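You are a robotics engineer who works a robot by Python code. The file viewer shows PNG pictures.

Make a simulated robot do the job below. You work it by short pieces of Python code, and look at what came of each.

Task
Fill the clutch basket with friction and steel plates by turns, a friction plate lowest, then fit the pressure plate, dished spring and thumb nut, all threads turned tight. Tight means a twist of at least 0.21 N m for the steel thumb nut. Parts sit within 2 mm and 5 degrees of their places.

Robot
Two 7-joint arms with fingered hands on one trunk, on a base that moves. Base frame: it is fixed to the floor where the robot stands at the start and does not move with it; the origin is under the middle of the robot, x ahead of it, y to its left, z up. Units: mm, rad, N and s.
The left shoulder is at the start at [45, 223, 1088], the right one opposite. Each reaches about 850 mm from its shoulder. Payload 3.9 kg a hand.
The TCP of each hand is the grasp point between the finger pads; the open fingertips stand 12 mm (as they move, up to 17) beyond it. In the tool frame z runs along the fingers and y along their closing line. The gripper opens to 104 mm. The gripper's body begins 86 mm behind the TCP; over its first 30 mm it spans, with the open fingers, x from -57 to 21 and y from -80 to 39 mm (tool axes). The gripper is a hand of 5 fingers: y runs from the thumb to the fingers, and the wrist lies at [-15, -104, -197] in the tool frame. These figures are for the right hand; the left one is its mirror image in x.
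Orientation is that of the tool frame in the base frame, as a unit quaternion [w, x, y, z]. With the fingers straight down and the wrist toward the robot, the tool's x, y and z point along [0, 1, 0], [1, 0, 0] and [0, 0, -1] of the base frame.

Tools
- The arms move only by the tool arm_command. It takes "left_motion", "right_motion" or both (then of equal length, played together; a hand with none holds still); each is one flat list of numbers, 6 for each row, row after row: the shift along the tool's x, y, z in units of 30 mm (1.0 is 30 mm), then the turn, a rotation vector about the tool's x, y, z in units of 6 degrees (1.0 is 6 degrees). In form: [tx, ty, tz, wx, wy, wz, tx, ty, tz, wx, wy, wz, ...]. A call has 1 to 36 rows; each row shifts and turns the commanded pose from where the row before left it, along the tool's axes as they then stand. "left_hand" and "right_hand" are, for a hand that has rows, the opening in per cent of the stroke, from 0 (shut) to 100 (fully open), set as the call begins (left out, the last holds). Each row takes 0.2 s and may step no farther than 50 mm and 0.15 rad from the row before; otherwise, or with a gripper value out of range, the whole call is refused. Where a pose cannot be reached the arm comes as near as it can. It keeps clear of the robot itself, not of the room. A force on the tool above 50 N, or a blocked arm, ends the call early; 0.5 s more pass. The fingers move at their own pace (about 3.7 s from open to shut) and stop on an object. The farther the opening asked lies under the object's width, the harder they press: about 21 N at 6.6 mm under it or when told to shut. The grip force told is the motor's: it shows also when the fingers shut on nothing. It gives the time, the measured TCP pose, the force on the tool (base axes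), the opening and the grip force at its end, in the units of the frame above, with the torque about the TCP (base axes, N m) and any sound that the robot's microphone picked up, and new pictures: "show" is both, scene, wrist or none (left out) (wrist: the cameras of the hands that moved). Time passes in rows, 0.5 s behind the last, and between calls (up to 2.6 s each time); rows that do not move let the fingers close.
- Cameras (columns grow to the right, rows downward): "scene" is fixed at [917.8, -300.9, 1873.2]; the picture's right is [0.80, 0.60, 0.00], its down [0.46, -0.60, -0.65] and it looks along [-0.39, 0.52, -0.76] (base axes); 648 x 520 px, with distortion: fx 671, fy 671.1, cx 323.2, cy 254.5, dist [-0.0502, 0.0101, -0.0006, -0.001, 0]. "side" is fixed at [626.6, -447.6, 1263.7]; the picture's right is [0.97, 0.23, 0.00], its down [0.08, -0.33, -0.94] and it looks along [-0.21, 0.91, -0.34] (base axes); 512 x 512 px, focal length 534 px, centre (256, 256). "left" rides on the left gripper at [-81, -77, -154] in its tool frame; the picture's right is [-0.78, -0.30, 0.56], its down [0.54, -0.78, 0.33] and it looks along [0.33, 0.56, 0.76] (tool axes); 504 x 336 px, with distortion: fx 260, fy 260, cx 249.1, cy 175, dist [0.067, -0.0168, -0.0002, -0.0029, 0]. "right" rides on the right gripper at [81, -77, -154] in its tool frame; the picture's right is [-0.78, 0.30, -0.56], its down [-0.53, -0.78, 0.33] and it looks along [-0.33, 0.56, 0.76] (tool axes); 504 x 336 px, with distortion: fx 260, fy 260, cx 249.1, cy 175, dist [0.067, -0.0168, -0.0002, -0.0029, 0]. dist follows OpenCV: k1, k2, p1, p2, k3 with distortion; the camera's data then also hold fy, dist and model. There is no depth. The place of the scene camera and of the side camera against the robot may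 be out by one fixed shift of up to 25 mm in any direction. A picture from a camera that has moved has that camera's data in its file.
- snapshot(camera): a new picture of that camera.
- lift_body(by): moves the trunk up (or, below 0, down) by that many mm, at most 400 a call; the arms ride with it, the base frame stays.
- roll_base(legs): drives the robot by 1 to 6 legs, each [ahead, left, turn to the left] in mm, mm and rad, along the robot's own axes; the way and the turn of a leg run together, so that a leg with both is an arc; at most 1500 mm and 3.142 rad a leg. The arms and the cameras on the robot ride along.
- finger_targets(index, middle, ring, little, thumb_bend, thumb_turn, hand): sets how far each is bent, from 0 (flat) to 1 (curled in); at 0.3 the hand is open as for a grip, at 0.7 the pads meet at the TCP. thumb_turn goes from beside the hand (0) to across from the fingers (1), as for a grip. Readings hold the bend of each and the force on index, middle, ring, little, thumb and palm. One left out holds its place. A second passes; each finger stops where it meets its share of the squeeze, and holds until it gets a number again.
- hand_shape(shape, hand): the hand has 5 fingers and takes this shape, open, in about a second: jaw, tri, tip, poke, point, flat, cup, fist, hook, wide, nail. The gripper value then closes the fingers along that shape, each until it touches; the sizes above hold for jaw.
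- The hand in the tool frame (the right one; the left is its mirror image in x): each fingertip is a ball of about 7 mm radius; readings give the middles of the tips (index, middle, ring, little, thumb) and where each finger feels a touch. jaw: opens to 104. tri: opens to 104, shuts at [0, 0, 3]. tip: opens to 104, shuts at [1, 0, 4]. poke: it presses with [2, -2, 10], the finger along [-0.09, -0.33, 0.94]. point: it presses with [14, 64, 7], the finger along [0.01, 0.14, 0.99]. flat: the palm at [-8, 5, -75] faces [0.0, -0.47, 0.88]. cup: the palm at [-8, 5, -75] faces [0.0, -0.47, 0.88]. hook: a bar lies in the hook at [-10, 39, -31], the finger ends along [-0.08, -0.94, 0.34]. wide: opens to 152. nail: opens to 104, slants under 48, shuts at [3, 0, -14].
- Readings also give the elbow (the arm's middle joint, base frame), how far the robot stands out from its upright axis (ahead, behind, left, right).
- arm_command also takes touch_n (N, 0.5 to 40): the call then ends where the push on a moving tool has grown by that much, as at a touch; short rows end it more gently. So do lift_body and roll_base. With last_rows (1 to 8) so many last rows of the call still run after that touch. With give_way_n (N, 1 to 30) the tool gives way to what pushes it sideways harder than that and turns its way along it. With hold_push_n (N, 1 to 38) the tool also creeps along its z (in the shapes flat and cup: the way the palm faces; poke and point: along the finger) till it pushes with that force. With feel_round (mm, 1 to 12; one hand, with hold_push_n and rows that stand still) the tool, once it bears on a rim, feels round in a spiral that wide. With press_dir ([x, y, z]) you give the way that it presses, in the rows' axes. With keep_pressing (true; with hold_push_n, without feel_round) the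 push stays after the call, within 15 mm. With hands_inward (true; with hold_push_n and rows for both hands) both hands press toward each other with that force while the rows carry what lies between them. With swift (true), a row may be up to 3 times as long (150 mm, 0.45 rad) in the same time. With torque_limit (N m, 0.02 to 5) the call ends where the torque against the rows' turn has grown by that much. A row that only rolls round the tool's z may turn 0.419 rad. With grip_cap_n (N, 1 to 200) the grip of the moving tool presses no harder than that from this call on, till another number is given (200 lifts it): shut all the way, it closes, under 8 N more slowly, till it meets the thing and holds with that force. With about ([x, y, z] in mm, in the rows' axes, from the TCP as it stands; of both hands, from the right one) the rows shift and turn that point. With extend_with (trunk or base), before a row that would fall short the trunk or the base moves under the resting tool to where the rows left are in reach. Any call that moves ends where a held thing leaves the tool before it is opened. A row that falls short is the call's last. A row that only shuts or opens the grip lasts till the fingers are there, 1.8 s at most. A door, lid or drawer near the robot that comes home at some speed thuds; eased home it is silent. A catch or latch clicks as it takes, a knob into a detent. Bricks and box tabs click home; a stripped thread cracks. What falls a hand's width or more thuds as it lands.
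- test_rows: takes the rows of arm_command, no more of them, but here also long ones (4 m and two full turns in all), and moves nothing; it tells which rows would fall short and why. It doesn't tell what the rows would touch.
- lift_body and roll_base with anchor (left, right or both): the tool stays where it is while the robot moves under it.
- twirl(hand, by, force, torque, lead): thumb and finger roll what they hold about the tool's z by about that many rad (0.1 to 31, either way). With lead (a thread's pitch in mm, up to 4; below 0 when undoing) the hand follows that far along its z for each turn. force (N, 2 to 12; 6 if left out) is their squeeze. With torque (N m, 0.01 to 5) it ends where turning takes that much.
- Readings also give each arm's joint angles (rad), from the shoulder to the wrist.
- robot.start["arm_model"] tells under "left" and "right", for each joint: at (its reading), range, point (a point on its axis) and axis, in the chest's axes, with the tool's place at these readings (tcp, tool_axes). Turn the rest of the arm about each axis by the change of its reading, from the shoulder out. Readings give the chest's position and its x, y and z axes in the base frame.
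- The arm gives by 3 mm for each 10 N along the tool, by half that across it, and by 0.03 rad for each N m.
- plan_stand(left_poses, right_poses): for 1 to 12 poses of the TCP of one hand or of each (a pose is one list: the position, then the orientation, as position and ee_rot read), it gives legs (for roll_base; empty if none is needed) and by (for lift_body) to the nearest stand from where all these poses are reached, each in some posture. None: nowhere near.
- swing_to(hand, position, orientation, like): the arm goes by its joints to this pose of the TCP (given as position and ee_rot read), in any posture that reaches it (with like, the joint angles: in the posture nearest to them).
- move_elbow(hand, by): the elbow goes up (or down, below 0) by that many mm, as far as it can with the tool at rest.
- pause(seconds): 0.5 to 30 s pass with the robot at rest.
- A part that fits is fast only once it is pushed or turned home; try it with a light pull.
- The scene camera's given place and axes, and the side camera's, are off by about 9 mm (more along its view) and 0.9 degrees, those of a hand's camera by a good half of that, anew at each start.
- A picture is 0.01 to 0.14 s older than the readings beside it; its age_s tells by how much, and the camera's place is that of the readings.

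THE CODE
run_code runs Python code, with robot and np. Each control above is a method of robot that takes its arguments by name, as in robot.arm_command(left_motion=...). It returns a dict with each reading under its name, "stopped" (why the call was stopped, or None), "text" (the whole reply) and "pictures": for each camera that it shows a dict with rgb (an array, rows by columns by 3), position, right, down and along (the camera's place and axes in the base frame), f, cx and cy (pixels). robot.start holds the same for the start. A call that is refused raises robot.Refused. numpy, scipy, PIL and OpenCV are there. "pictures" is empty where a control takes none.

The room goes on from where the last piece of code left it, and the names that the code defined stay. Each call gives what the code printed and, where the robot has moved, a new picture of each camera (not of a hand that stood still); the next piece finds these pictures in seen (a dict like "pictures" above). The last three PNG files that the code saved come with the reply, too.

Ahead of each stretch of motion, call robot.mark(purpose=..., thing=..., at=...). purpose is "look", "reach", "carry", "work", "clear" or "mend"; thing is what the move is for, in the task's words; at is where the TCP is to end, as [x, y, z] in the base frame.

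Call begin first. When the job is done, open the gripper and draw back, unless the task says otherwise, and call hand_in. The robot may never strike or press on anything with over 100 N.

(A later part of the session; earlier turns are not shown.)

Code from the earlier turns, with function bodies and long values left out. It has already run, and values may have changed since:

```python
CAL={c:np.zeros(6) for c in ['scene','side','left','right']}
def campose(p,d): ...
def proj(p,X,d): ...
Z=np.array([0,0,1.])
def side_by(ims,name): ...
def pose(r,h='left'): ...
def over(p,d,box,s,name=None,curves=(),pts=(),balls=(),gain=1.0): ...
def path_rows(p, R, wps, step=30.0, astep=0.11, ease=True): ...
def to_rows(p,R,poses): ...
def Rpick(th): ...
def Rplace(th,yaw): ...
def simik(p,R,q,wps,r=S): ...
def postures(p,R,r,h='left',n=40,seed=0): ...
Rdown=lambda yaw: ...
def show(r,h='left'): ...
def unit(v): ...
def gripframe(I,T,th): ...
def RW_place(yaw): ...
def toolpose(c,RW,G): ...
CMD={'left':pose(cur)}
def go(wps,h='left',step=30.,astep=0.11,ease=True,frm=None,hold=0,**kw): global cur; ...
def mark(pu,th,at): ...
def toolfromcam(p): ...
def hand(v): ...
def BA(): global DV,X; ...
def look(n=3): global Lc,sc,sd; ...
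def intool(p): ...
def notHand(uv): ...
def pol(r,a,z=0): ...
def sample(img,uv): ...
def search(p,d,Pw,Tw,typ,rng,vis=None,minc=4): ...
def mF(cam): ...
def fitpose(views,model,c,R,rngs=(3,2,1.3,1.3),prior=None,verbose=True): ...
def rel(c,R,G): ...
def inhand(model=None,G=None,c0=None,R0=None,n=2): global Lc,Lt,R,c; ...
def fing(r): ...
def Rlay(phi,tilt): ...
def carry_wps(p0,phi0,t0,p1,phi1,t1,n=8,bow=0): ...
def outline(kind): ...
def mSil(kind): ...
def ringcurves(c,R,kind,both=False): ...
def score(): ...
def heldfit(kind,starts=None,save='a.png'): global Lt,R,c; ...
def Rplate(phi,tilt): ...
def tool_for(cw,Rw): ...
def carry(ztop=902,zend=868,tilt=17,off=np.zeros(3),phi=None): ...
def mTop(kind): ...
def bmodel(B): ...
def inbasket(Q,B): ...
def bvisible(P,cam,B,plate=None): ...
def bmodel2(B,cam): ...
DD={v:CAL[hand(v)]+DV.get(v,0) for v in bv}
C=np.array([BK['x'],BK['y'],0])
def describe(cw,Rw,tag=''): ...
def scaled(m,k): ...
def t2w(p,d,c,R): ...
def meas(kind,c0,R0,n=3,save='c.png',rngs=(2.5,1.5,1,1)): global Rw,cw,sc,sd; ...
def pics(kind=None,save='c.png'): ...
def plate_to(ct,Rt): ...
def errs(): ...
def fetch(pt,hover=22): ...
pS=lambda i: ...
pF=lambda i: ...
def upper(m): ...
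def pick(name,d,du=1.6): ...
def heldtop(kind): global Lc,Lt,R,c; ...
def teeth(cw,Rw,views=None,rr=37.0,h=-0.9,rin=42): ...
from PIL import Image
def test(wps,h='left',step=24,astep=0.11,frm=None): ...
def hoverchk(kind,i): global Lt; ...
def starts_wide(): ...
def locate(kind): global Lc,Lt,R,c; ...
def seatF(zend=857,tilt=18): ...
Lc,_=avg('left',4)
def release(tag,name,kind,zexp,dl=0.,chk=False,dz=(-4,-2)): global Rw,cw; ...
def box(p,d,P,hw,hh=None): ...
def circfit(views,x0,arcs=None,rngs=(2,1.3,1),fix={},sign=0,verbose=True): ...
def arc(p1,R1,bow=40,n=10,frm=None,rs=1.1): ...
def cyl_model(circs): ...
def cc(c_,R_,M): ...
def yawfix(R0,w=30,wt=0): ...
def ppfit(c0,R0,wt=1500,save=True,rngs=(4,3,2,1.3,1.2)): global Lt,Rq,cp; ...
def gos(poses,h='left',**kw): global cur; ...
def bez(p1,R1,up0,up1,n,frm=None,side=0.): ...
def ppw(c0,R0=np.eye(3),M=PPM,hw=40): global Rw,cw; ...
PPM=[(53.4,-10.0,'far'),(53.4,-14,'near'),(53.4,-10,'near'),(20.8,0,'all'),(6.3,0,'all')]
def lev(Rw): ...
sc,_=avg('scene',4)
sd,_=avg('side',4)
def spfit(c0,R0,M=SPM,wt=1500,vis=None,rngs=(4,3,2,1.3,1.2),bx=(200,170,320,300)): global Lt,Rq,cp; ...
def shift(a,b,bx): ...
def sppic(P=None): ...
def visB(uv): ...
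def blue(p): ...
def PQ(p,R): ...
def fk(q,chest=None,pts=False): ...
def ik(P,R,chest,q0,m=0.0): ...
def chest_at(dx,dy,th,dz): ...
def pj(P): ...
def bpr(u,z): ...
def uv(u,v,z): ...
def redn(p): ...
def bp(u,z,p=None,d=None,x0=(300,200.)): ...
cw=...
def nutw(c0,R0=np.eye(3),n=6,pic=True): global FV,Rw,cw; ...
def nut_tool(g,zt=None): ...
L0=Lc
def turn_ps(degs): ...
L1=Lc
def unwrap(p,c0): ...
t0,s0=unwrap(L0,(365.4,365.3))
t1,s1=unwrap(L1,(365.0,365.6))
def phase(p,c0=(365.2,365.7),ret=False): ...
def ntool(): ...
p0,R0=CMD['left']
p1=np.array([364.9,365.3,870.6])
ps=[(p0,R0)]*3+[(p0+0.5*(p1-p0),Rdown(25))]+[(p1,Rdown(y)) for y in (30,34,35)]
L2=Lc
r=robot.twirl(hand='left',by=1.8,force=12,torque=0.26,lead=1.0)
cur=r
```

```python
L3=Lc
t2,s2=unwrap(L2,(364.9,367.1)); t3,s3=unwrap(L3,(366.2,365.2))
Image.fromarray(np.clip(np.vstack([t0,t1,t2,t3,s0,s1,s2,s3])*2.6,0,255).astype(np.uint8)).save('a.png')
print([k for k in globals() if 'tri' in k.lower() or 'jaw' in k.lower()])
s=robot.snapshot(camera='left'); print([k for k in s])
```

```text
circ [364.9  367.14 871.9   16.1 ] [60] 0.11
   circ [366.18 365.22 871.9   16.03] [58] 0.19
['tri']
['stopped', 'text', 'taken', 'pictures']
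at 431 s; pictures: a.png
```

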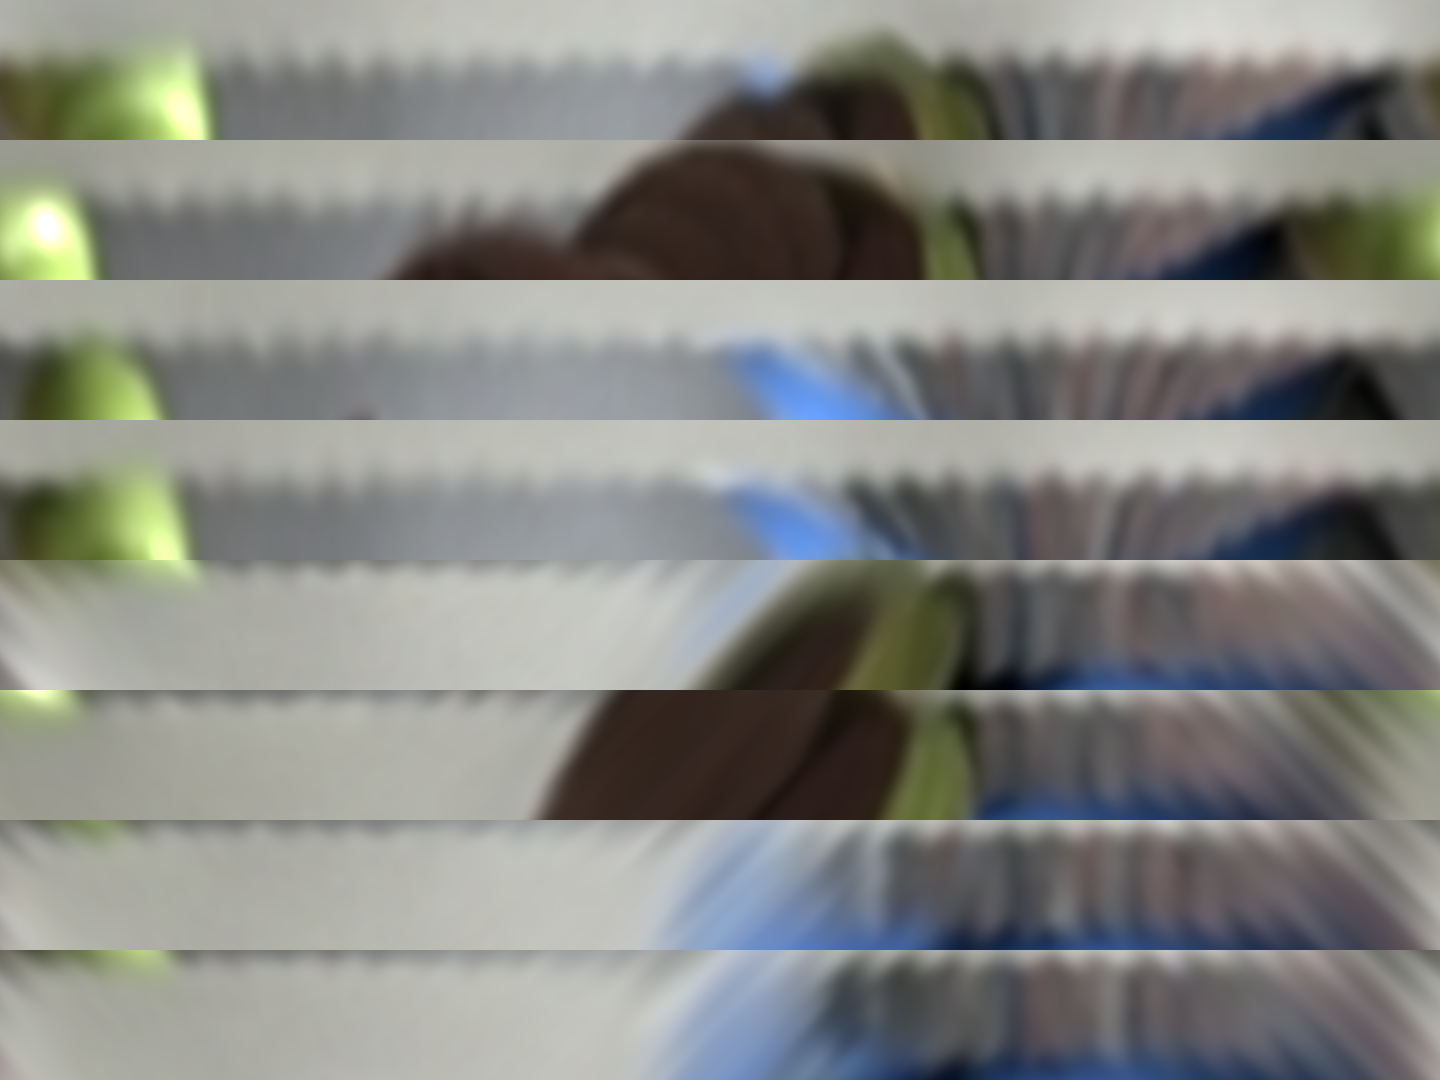

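```python
p0,R0=CMD['left']
mark('reach','thumb nut',[C[0],C[1],870])
r=gos([(p0+z*Z,Rdown(y)) for z,y in ((3,35),(10,37),(18,41),(24,45),(26,47))],left_hand=42)
r=robot.hand_shape(shape='tri',hand='left'); cur=r
print(r['left_fingertips'],r['left_finger forces'],r['stopped'],pose(r)[0])
look(6); nt=ntool()
```

```text
t 433.0 stop None pos [365.2 364.7 898.5] err [ 0.8  1.  -0.3] deg [0.19 0.17 0.08] F [-0.6, -0.1, 0.0] elbow [92.0, 531.2, 1132.7]
  * left joints allow a turn about the tool's z of [1.222, -1.222]
[[-8.3, 54.5, 4.0], [8.8, 54.2, 3.6], [25.5, -6.9, -55.1], [35.6, -7.9, -61.7], [0.4, -58.6, 1.8]] [0.0, 0.0, 0.0, 0.0, 0.0, 0.0] None [365.5 364.2 898.2]
{28: np.float64(0.13), 29: np.float64(0.21), 30: np.float64(1.51), 31: np.float64(0.08), 32: np.float64(0.16), 33: np.float64(0.04), 34: np.float64(0.1)}
teeth 30 tooth at deg 4.57 centre [364.74 365.42 871.9   16.07]
nut in tool [ 1.34  0.39 26.3 ]
at 438 s; pictures: scene, left, side, a.png
```

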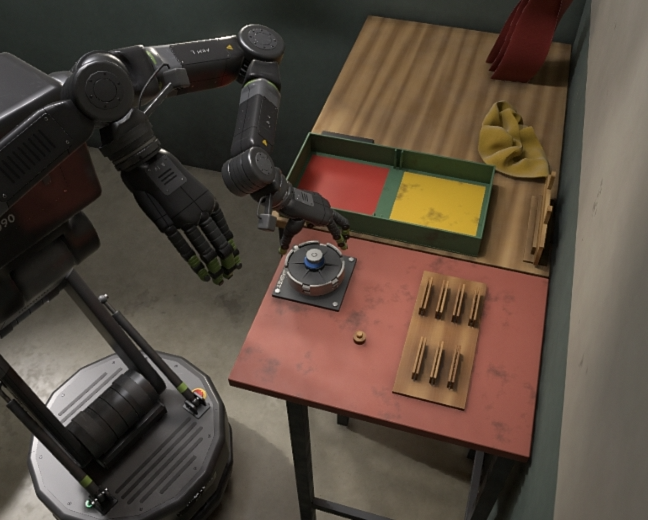

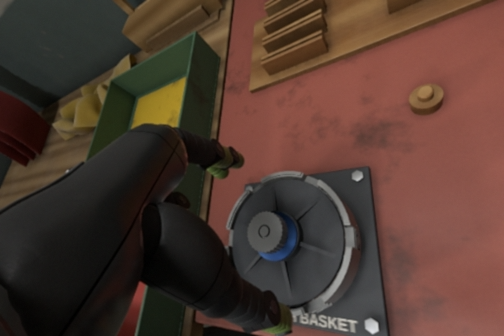

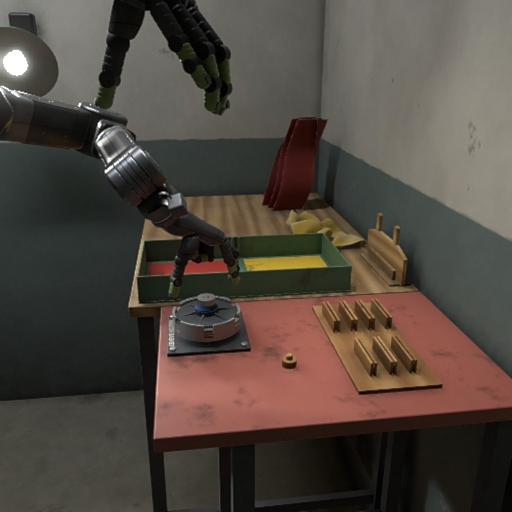

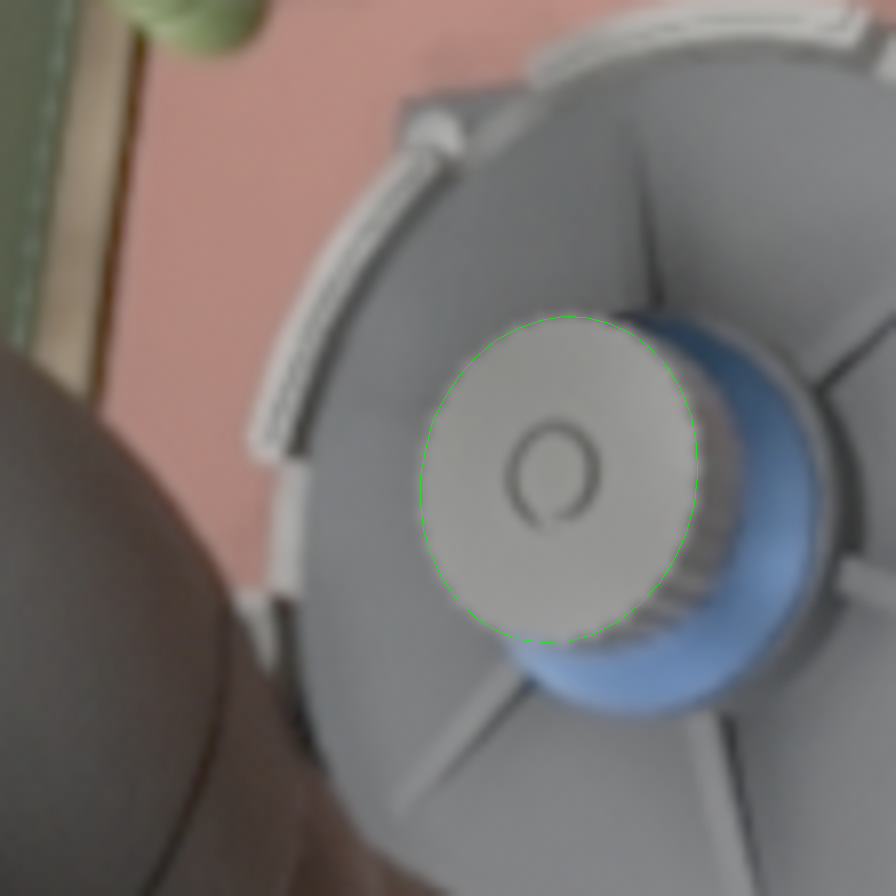

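```python
p0,R0=CMD['left']
p1=p0+R0@np.array([1.6,-0.3,27.9])
ps=[(p0+(p1-p0)*k,R0) for k in (0.05,0.18,0.38,0.6,0.8,0.94,1)]
r=gos(ps,left_hand=42); print(r['left_fingertips'],r['left_finger forces'])
def ntool(zt=None):
    o=phase(Lc); Lt=intool(Lc)
    cw_=campose(Lc,CAL['left'])[1]; ct=campose(Lt,CAL['left'])[1]; Ra=pose(cur)[1]
    v=Ra.T@(o[:3]-cw_); t=ct+v
    if zt is not None: t=ct+v*(zt-ct[2])/v[2]
    print('nut in tool',t.round(2))
    over(Lc,CAL['left'],(195,172,307,284),8,'a.png',curves=[o[:3]+pol(16,np.arange(0,361,10.))],gain=2); return t
nutw(cw,n=6); nt=ntool(-1.3)
```

```text
t 441.4 stop None pos [363.9 364.3 871.6] err [ 0.875 -0.272  0.7  ] deg [ 0.04  0.11 -0.07] F [0.4, -0.2, 0.0] elbow [95.7, 526.9, 1121.1]
  * left joints allow a turn about the tool's z of [1.222, -1.222]
[[-8.5, 28.8, 4.7], [9.8, 29.2, 4.3], [24.0, -6.9, -56.4], [35.6, -7.9, -61.7], [-0.4, -29.4, 3.0]] [0.1, 0.0, 0.1, 0.0, 0.0, 0.1]
  n [84, 81] med res px 0.1
nut [ -0.08   0.1  871.39] tilt [ 0.86 -0.02  0.  ]
{28: np.float64(0.03), 29: np.float64(0.18), 30: np.float64(1.52), 31: np.float64(0.06), 32: np.float64(0.18), 33: np.float64(0.04), 34: np.float64(0.09)}
teeth 30 tooth at deg 4.44 centre [364.36 365.28 871.9   16.15]
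nut in tool [ 0.09  0.72 -1.3 ]
at 441 s; pictures: scene, left, side, c.png, a.png
```

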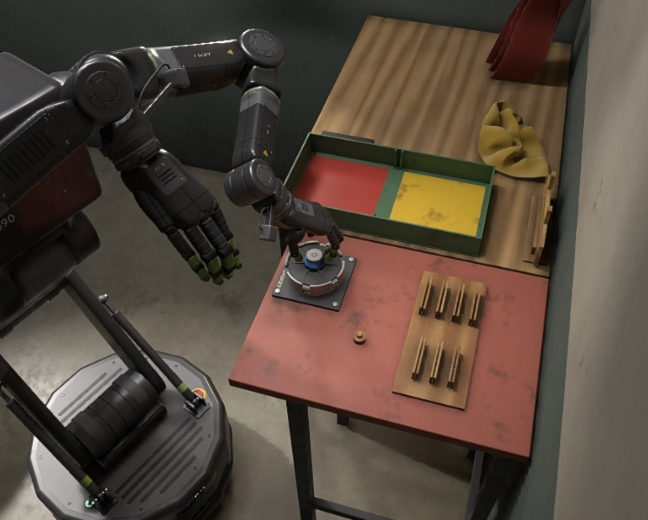

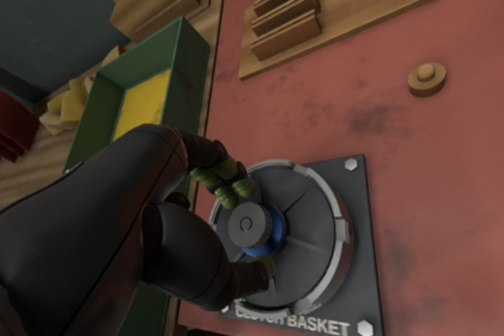

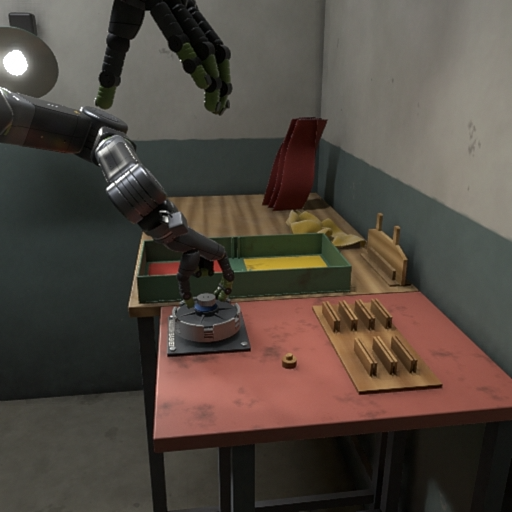

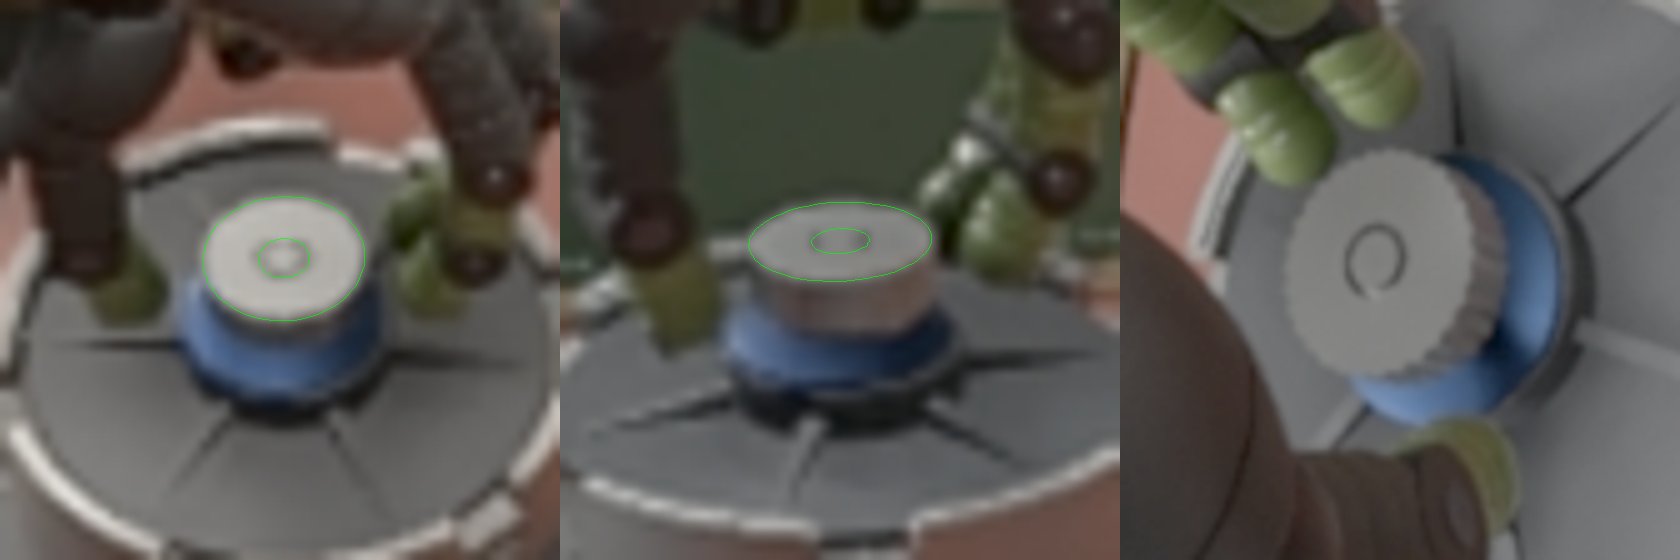

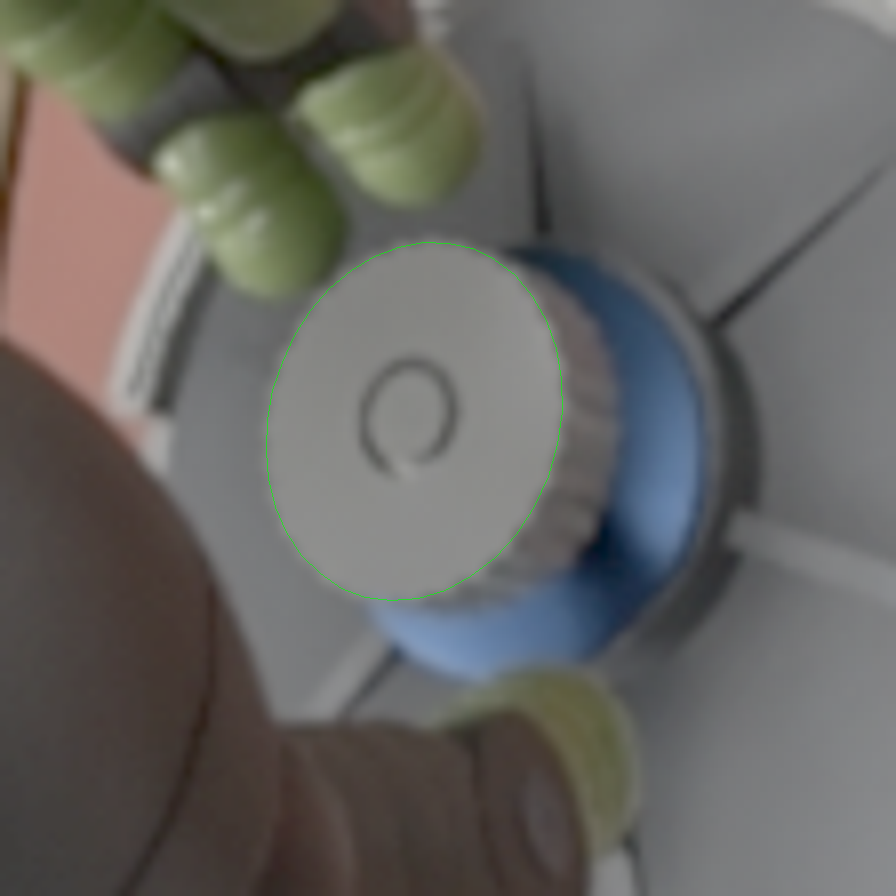

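```python
sdA=sd; LA=Lc
def f3(r):
    Ra=pose(r)[1]; F=np.array(r.get('left_mean force',r['left_wrist_force']))
    print('  w',r['left_gripper_width'],'ff',r['left_finger forces'],'tips',[r['left_fingertips'][i] for i in (0,1,4)],'touch',r.get('left_touch'),'\n  TQ',r['left_ft_torque'],'Ftool',(Ra.T@F).round(1),'yaw',round(np.degrees(np.arctan2(Ra[1,1],Ra[0,1])),1))
p0,R0=CMD['left']
mark('work','thumb nut',p0)
r=gos([(p0-0.4*Z,R0)]*6,left_hand=0); f3(r)
nutw(cw,n=6); nt=ntool(-1.5)
```

```text
t 444.2 stop None pos [363.4 364.  870.3] err [ 0.375 -0.572 -0.2  ] deg [0.08 0.21 0.18] F [-0.88, 1.5, 0.16] elbow [95.7, 526.9, 1121.1]
  * left joints allow a turn about the tool's z of [1.222, -1.222]
  w 24.7 ff [8.1, 9.7, 0.0, 0.0, 16.3, 0.0] tips [[-9.0, 20.6, 4.3], [8.5, 18.4, 3.6], [-0.5, -19.8, 2.9]] touch [[-6.6, 14.5, 4.7], [6.1, 14.7, 3.9], None, None, [-0.2, -14.9, 2.6]] 
  TQ [0.01, 0.01, 0.07] Ftool [ 1.7  0.5 -0.2] yaw 47.2
  n [84, 79] med res px 0.11
nut [  0.03   0.03 871.47] tilt [ 0.98  0.1  -0.  ]
{28: np.float64(0.32), 29: np.float64(0.16), 30: np.float64(0.92), 31: np.float64(0.18), 32: np.float64(0.41), 33: np.float64(0.27), 34: np.float64(0.32)}
teeth 30 tooth at deg 4.6 centre [365.57 366.3  871.9   16.09]
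nut in tool [-0.72  1.8  -1.5 ]
at 444 s; pictures: scene, left, side, c.png, a.png
```

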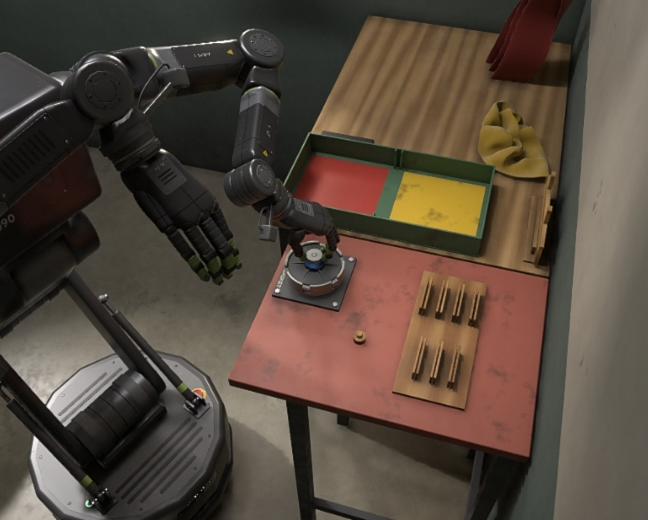

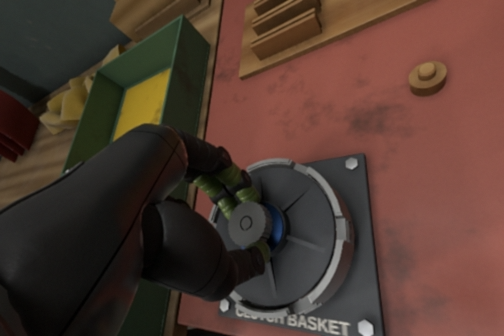

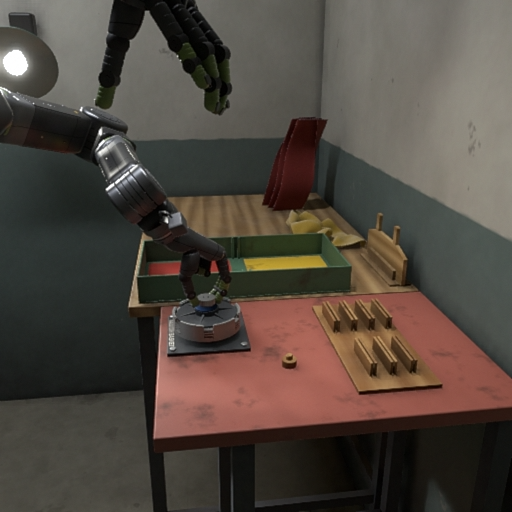

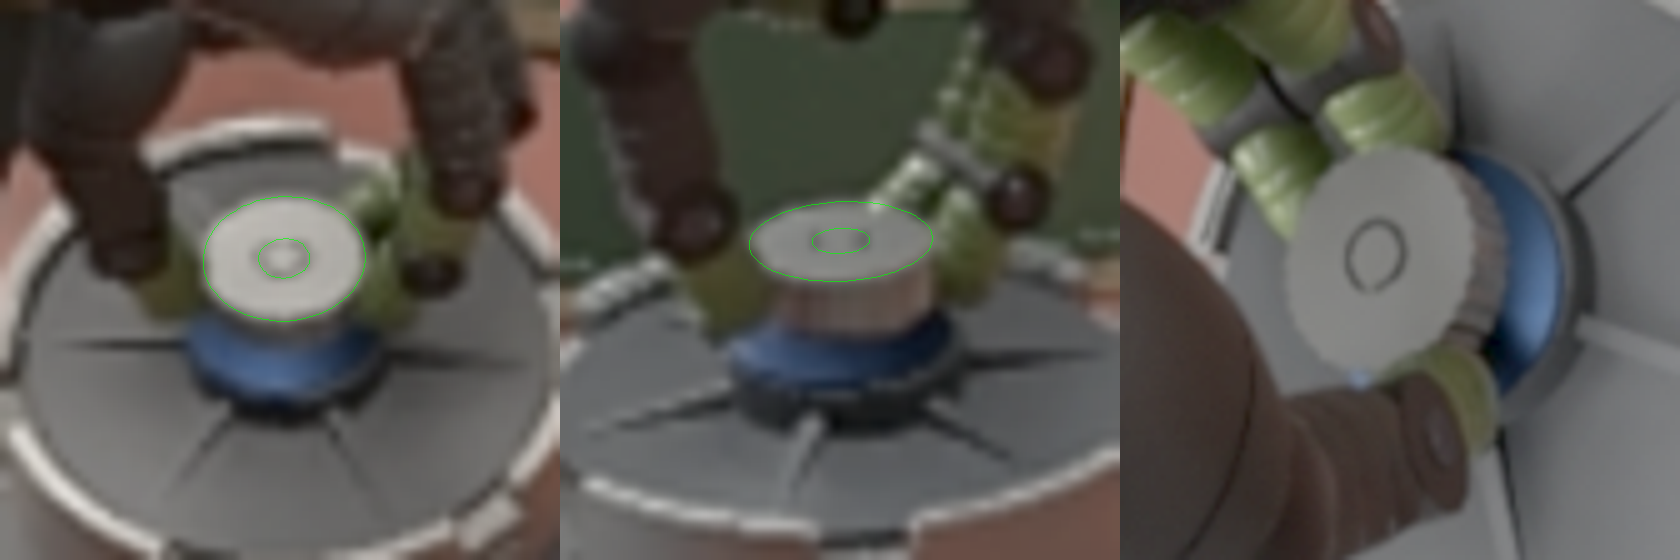

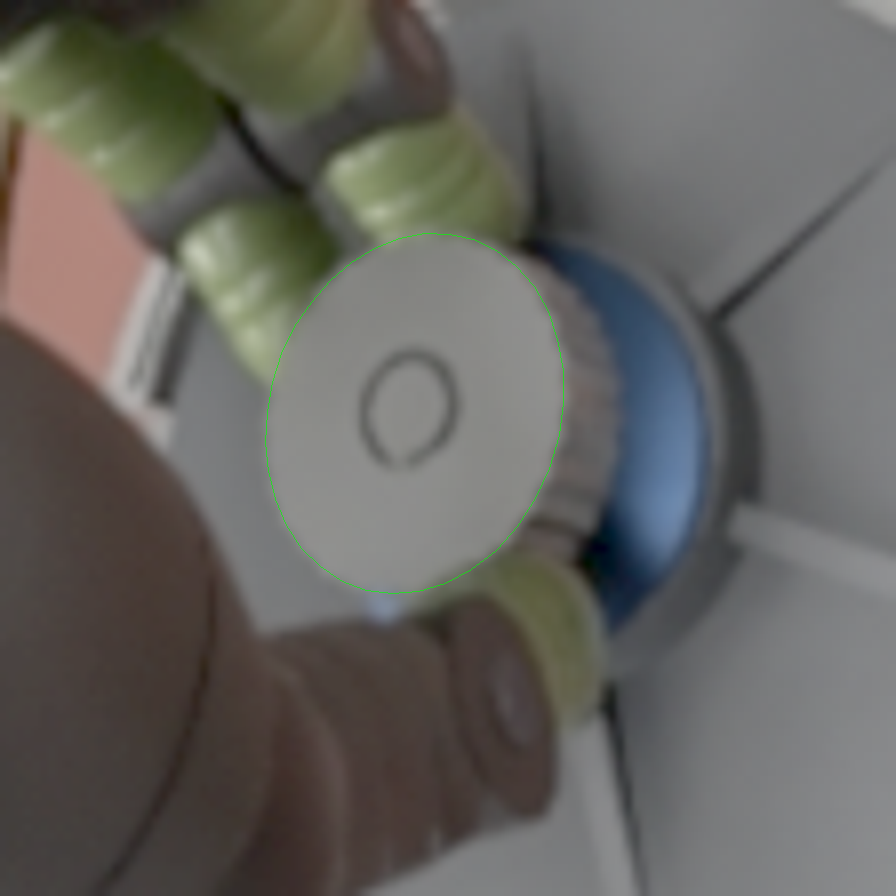

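```python
p0,R0=CMD['left']; ax=p0.copy()
r=gos(turn_ps(np.arange(1,6)*2.0),torque_limit=0.27); f3(r)
look(6); nt=ntool(-1.5)
```

```text
t 445.5 stop None pos [361.9 367.  870.2] err [-1.125  2.428 -0.3  ] deg [0.31 0.36 0.9 ] F [-1.6, 5.3, 0.9] elbow [79.1, 536.6, 1135.9]
  * left joints allow a turn about the tool's z of [1.047, -1.396]
  w 22.6 ff [10.7, 9.7, 0.0, 0.1, 16.9, 0.0] tips [[-9.0, 20.6, 4.3], [8.7, 17.4, 2.8], [-0.7, -18.8, 1.7]] touch [[-7.8, 15.9, 4.0], [6.2, 14.2, 2.7], None, None, [-1.8, -14.0, 2.4]] 
  TQ [0.07, -0.03, 0.13] Ftool [ 5.2  2.  -0.9] yaw 37.9
{28: np.float64(0.28), 29: np.float64(0.15), 30: np.float64(0.96), 31: np.float64(0.31), 32: np.float64(0.43), 33: np.float64(0.09), 34: np.float64(0.38)}
teeth 30 tooth at deg 4.33 centre [365.56 365.8  871.9   16.18]
nut in tool [-2.23  1.87 -1.5 ]
at 446 s; pictures: scene, left, side, a.png
```

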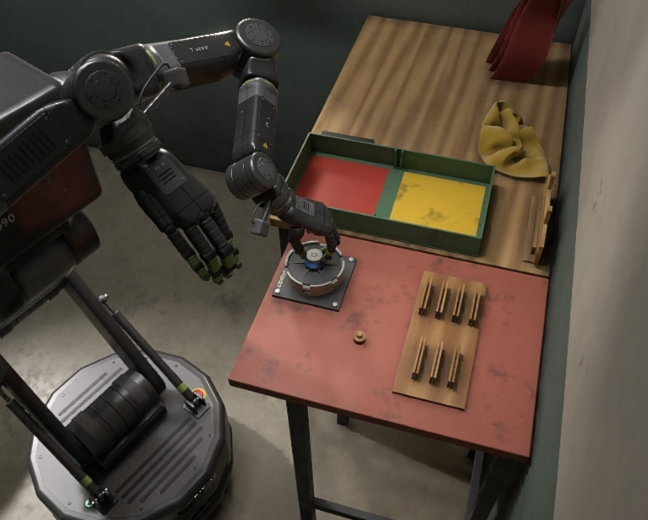

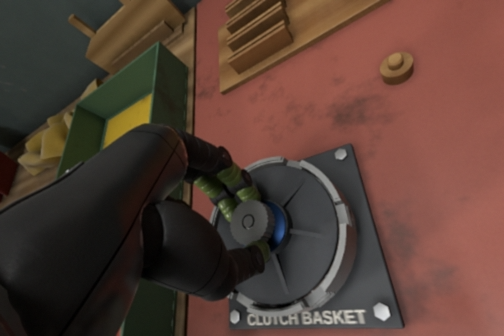

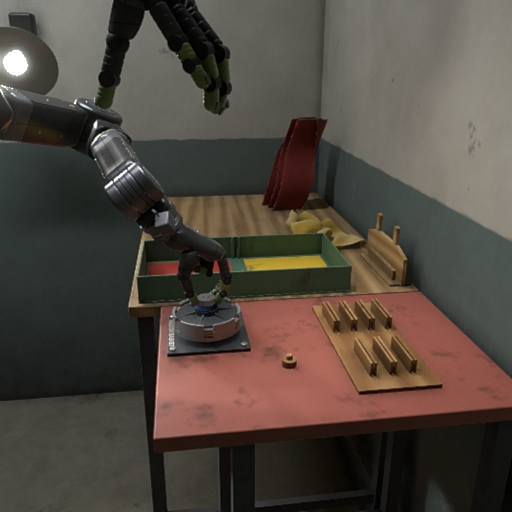

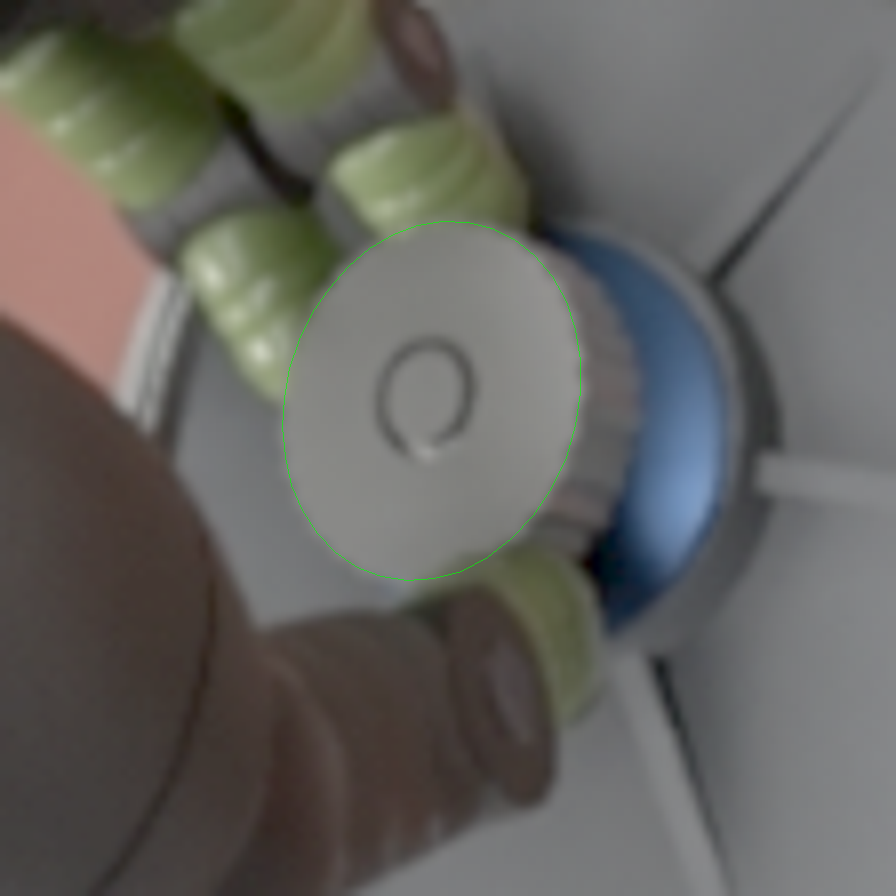

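```python
p0,R0=CMD['left']; ax=p0.copy()
r=gos(turn_ps(np.arange(1,6)*2.0),torque_limit=0.2); f3(r)
look(6); nt=ntool(-1.5)
```

```text
t 446.9 stop None pos [363.1 368.3 870.5] err [0.075 3.728 0.   ] deg [0.63 0.15 0.9 ] F [-3.3, 7.2, 0.6] elbow [65.8, 541.3, 1152.8]
  * left joints allow a turn about the tool's z of [0.873, -1.571]
  w 22.3 ff [12.3, 10.6, 0.0, 0.0, 17.6, 0.0] tips [[-9.0, 20.6, 4.3], [9.3, 16.3, 3.0], [-1.6, -18.9, 2.2]] touch [[-8.7, 16.5, 3.6], [6.3, 13.3, 3.4], None, None, [-2.5, -14.3, 2.8]] 
  TQ [0.02, 0.01, 0.27] Ftool [ 7.9  0.5 -0.5] yaw 27.9
{28: np.float64(0.2), 29: np.float64(0.28), 30: np.float64(0.93), 31: np.float64(0.34), 32: np.float64(0.26), 33: np.float64(0.17), 34: np.float64(0.41)}
teeth 30 tooth at deg 2.56 centre [365.28 365.71 871.9   16.17]
nut in tool [-3.83  1.72 -1.5 ]
at 447 s; pictures: scene, left, side, a.png
```

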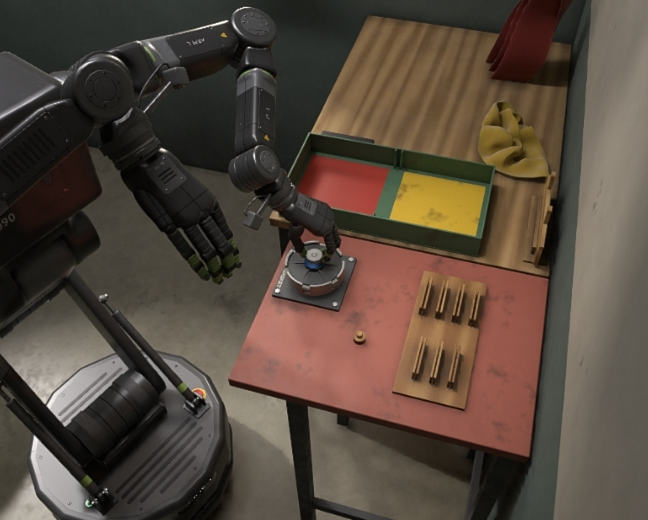

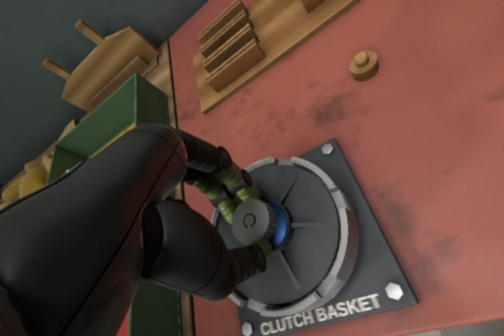

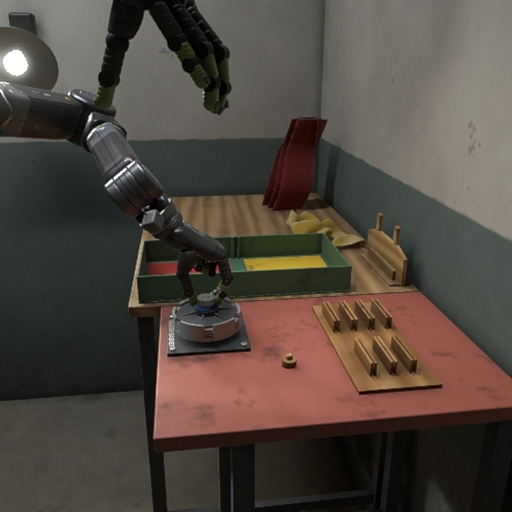

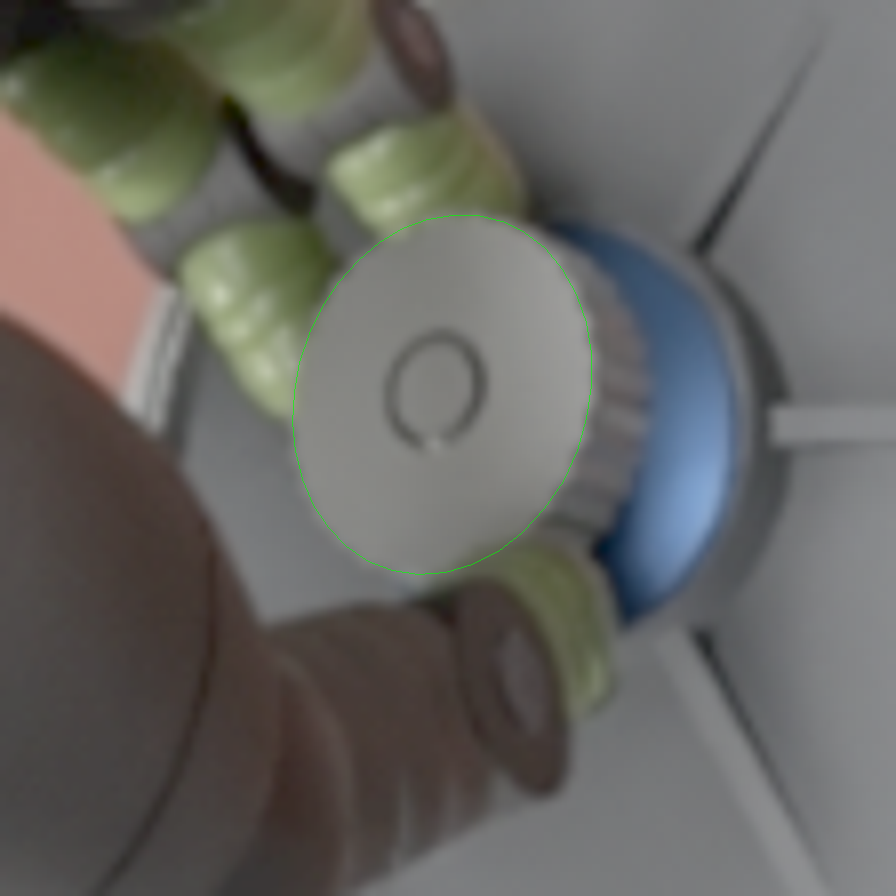

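```python
p0,R0=CMD['left']; ax=p0.copy()
r=gos(turn_ps(np.arange(1,5)*2.0),torque_limit=0.1); f3(r)
look(6); nt=ntool(-1.5)
```

```text
t 448.4 stop None pos [363.6 368.6 870.5] err [0.575 4.028 0.   ] deg [ 0.35 -0.11  0.95] F [-1.1, 8.5, -0.2] elbow [56.7, 545.3, 1165.3]
  * left joints allow a turn about the tool's z of [0.698, -1.745]
  w 22.1 ff [12.3, 11.1, 0.0, 0.1, 17.6, 0.1] tips [[-9.0, 20.6, 4.3], [9.8, 15.3, 3.3], [-1.1, -18.7, 1.6]] touch [[-8.7, 16.2, 4.2], [5.3, 13.3, 3.7], None, None, [-0.8, -13.8, 2.4]] 
  TQ [0.06, 0.0, 0.26] Ftool [8.4 1.9 0.2] yaw 19.9
{28: np.float64(0.15), 29: np.float64(0.34), 30: np.float64(0.8), 31: np.float64(0.38), 32: np.float64(0.26), 33: np.float64(0.17), 34: np.float64(0.39)}
teeth 30 tooth at deg 6.58 centre [365.04 366.17 871.9   16.09]
nut in tool [-3.22  1.8  -1.5 ]
at 448 s; pictures: scene, left, side, a.png
```

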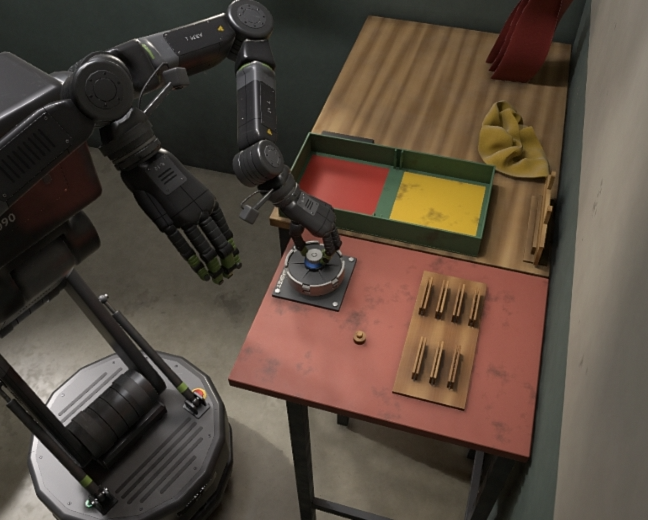

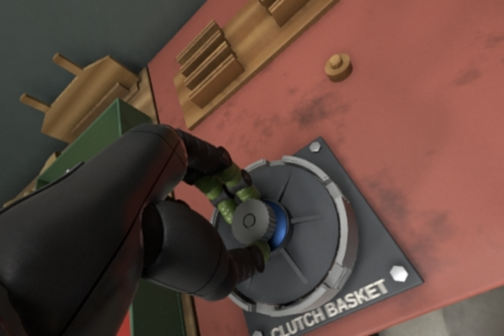

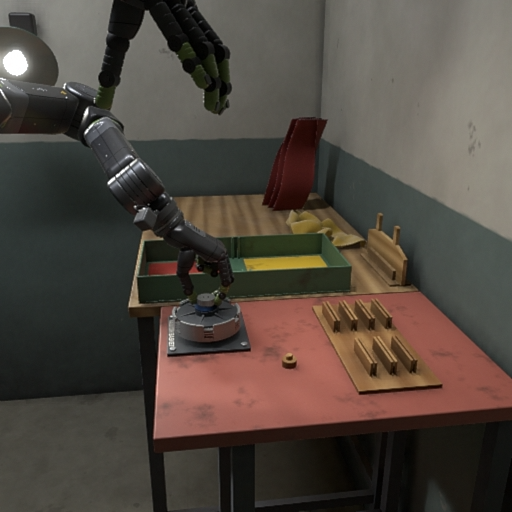

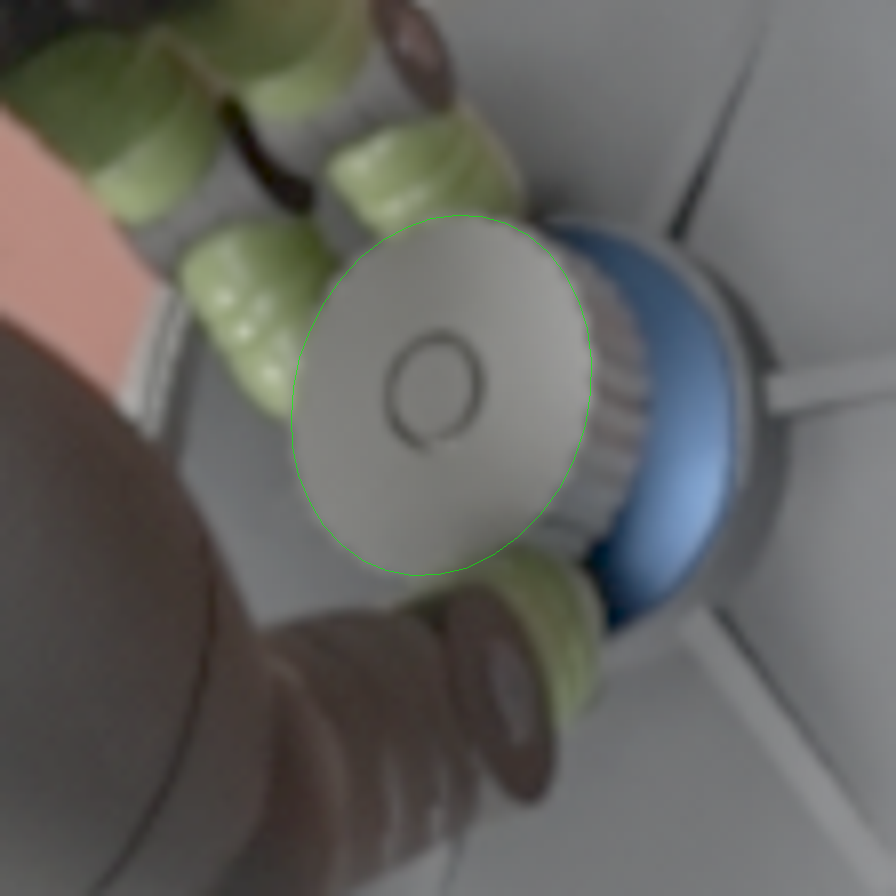

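```python
p0,R0=CMD['left']; ax=p0.copy()
r=gos(turn_ps(np.arange(1,7)*2.5),torque_limit=0.1); f3(r)
look(6); nt=ntool(-1.5)
```

```text
t 450.0 stop None pos [364.3 367.4 871. ] err [1.275 2.828 0.5  ] deg [ 0.57 -0.06  1.19] F [0.3, 8.7, 0.4] elbow [43.1, 549.3, 1181.8]
  * left joints allow a turn about the tool's z of [0.349, -1.92]
  w 22.7 ff [12.3, 11.8, 0.0, 0.0, 19.5, 0.1] tips [[-7.1, 20.2, 3.7], [8.9, 16.2, 3.8], [0.2, -19.0, 3.0]] touch [[-6.5, 15.5, 3.9], [7.5, 14.0, 4.5], None, None, [0.4, -15.4, 3.1]] 
  TQ [0.04, -0.07, 0.35] Ftool [ 8.6  1.1 -0.3] yaw 5.2
{28: np.float64(0.53), 29: np.float64(0.32), 30: np.float64(0.94), 31: np.float64(0.19), 32: np.float64(0.18), 33: np.float64(0.21), 34: np.float64(0.26)}
teeth 30 tooth at deg 7.55 centre [366.44 365.12 871.9   16.05]
nut in tool [-2.36  1.23 -1.5 ]
at 450 s; pictures: scene, left, side, a.png
```

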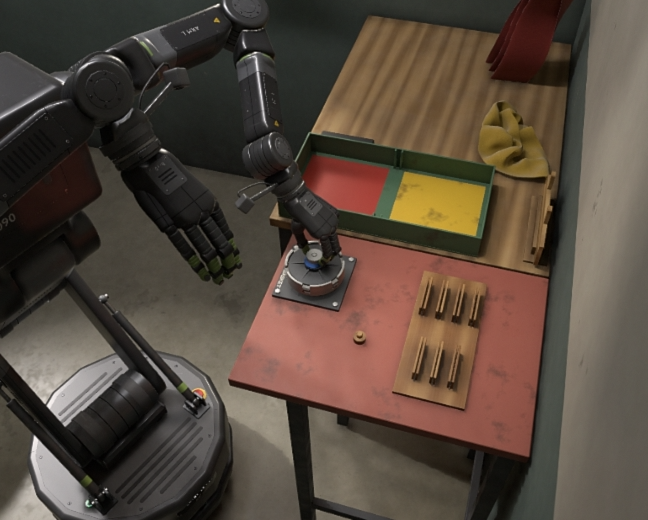

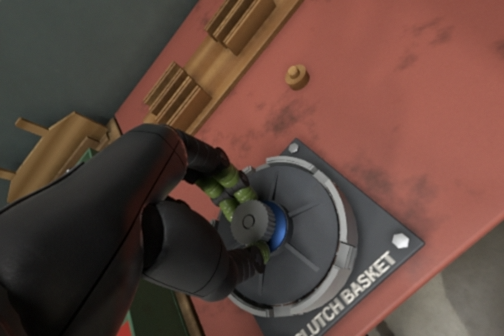

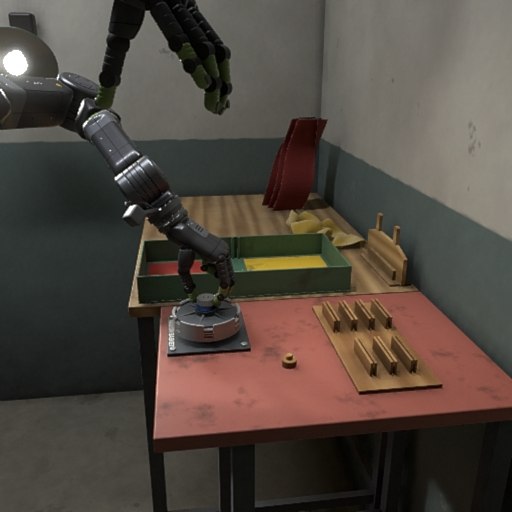

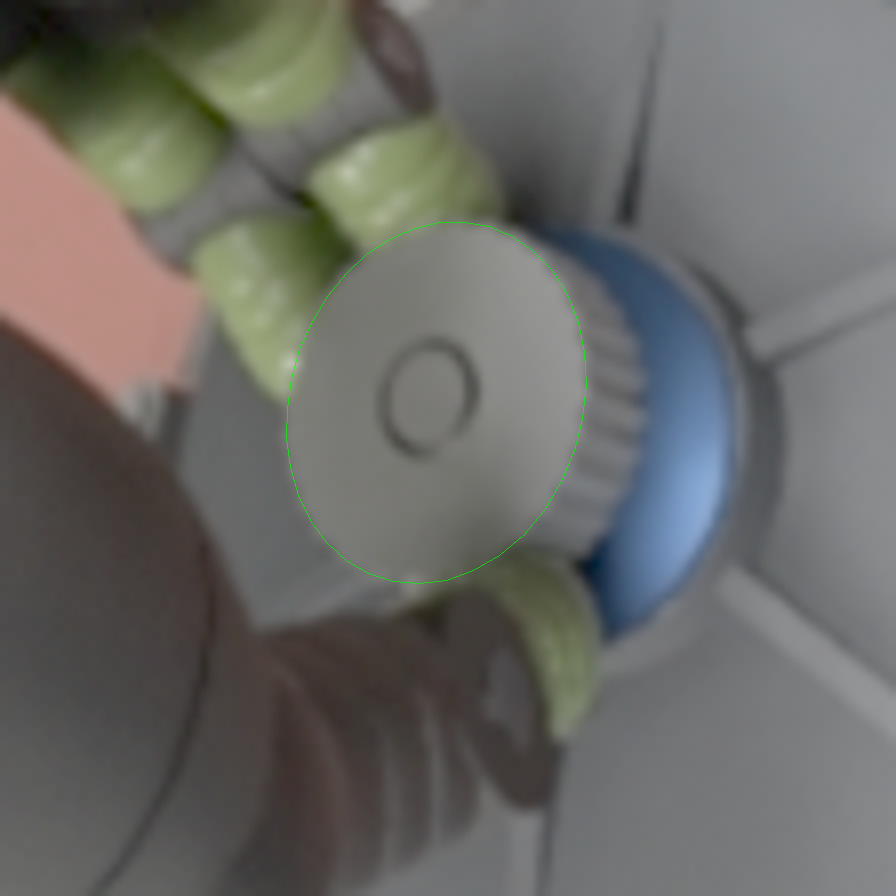

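```python
p0,R0=CMD['left']
pe=np.array([385,420,1040.])
ps=[(p0,R0)]*4+bez(pe,R0,80,0,10)
t=robot.test_rows(left_motion=to_rows(p0,R0,ps)); print(t['text'][:80])
if t['text'].startswith('every'):
    mark('clear','thumb nut',pe)
    r=gos(ps,left_hand=100); f3(r)
    nutw(cw,n=10)
    BV=[(blue(sc),DD['scene']),(blue(sd),DD['side'])]
    x=circfit(BV,[C[0]-1.5,C[1],853.5,20.3],sign=-1,arcs='near',fix={3:20.4}); print('spring',x[:3]-C)
    nc=cw.copy()
    ppw(C+852.7*Z,M=PPM[:3],hw=50)
    side_by([over(sc,DD['scene'],box(sc,DD['scene'],C+840*Z,50),8,gain=1.3),over(sd,DD['side'],box(sd,DD['side'],C+840*Z,50),8,gain=1.3)],'a.png')
```

```text
every row is in reach
left fingertips at the last pose, as now bent (base frame)
t 455.4 stop None pos [ 385.2  419.  1040.4] err [ 0.2 -1.   0.4] deg [-0.08  0.08  0.13] F [0.4, -0.7, -0.4] elbow [6.2, 548.4, 1232.3]
  * left joints allow a turn about the tool's z of [3.491, -1.047]
  w 97.5 ff [0.0, 0.0, 0.0, 0.0, 0.0, 0.0] tips [[-7.7, 56.4, 3.4], [8.0, 59.2, 4.0], [-0.1, -59.1, 2.6]] touch None 
  TQ [0.0, -0.05, -0.01] Ftool [-0.7  0.3  0.4] yaw 4.1
  n [84, 82] med res px 0.1
nut [ -0.04  -0.13 871.57] tilt [1.27 0.33 0.  ]
   circ [364.63 360.52 854.9   20.39] [27, 28] 0.29
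spring [ -0.409  -3.892 854.898]
  n [78, 76] med res px 0.29
world [  0.02   0.8  853.19] tilt [ 2.39  0.44 -0.  ]
at 461 s; pictures: scene, left, side, c.png, a.png
```

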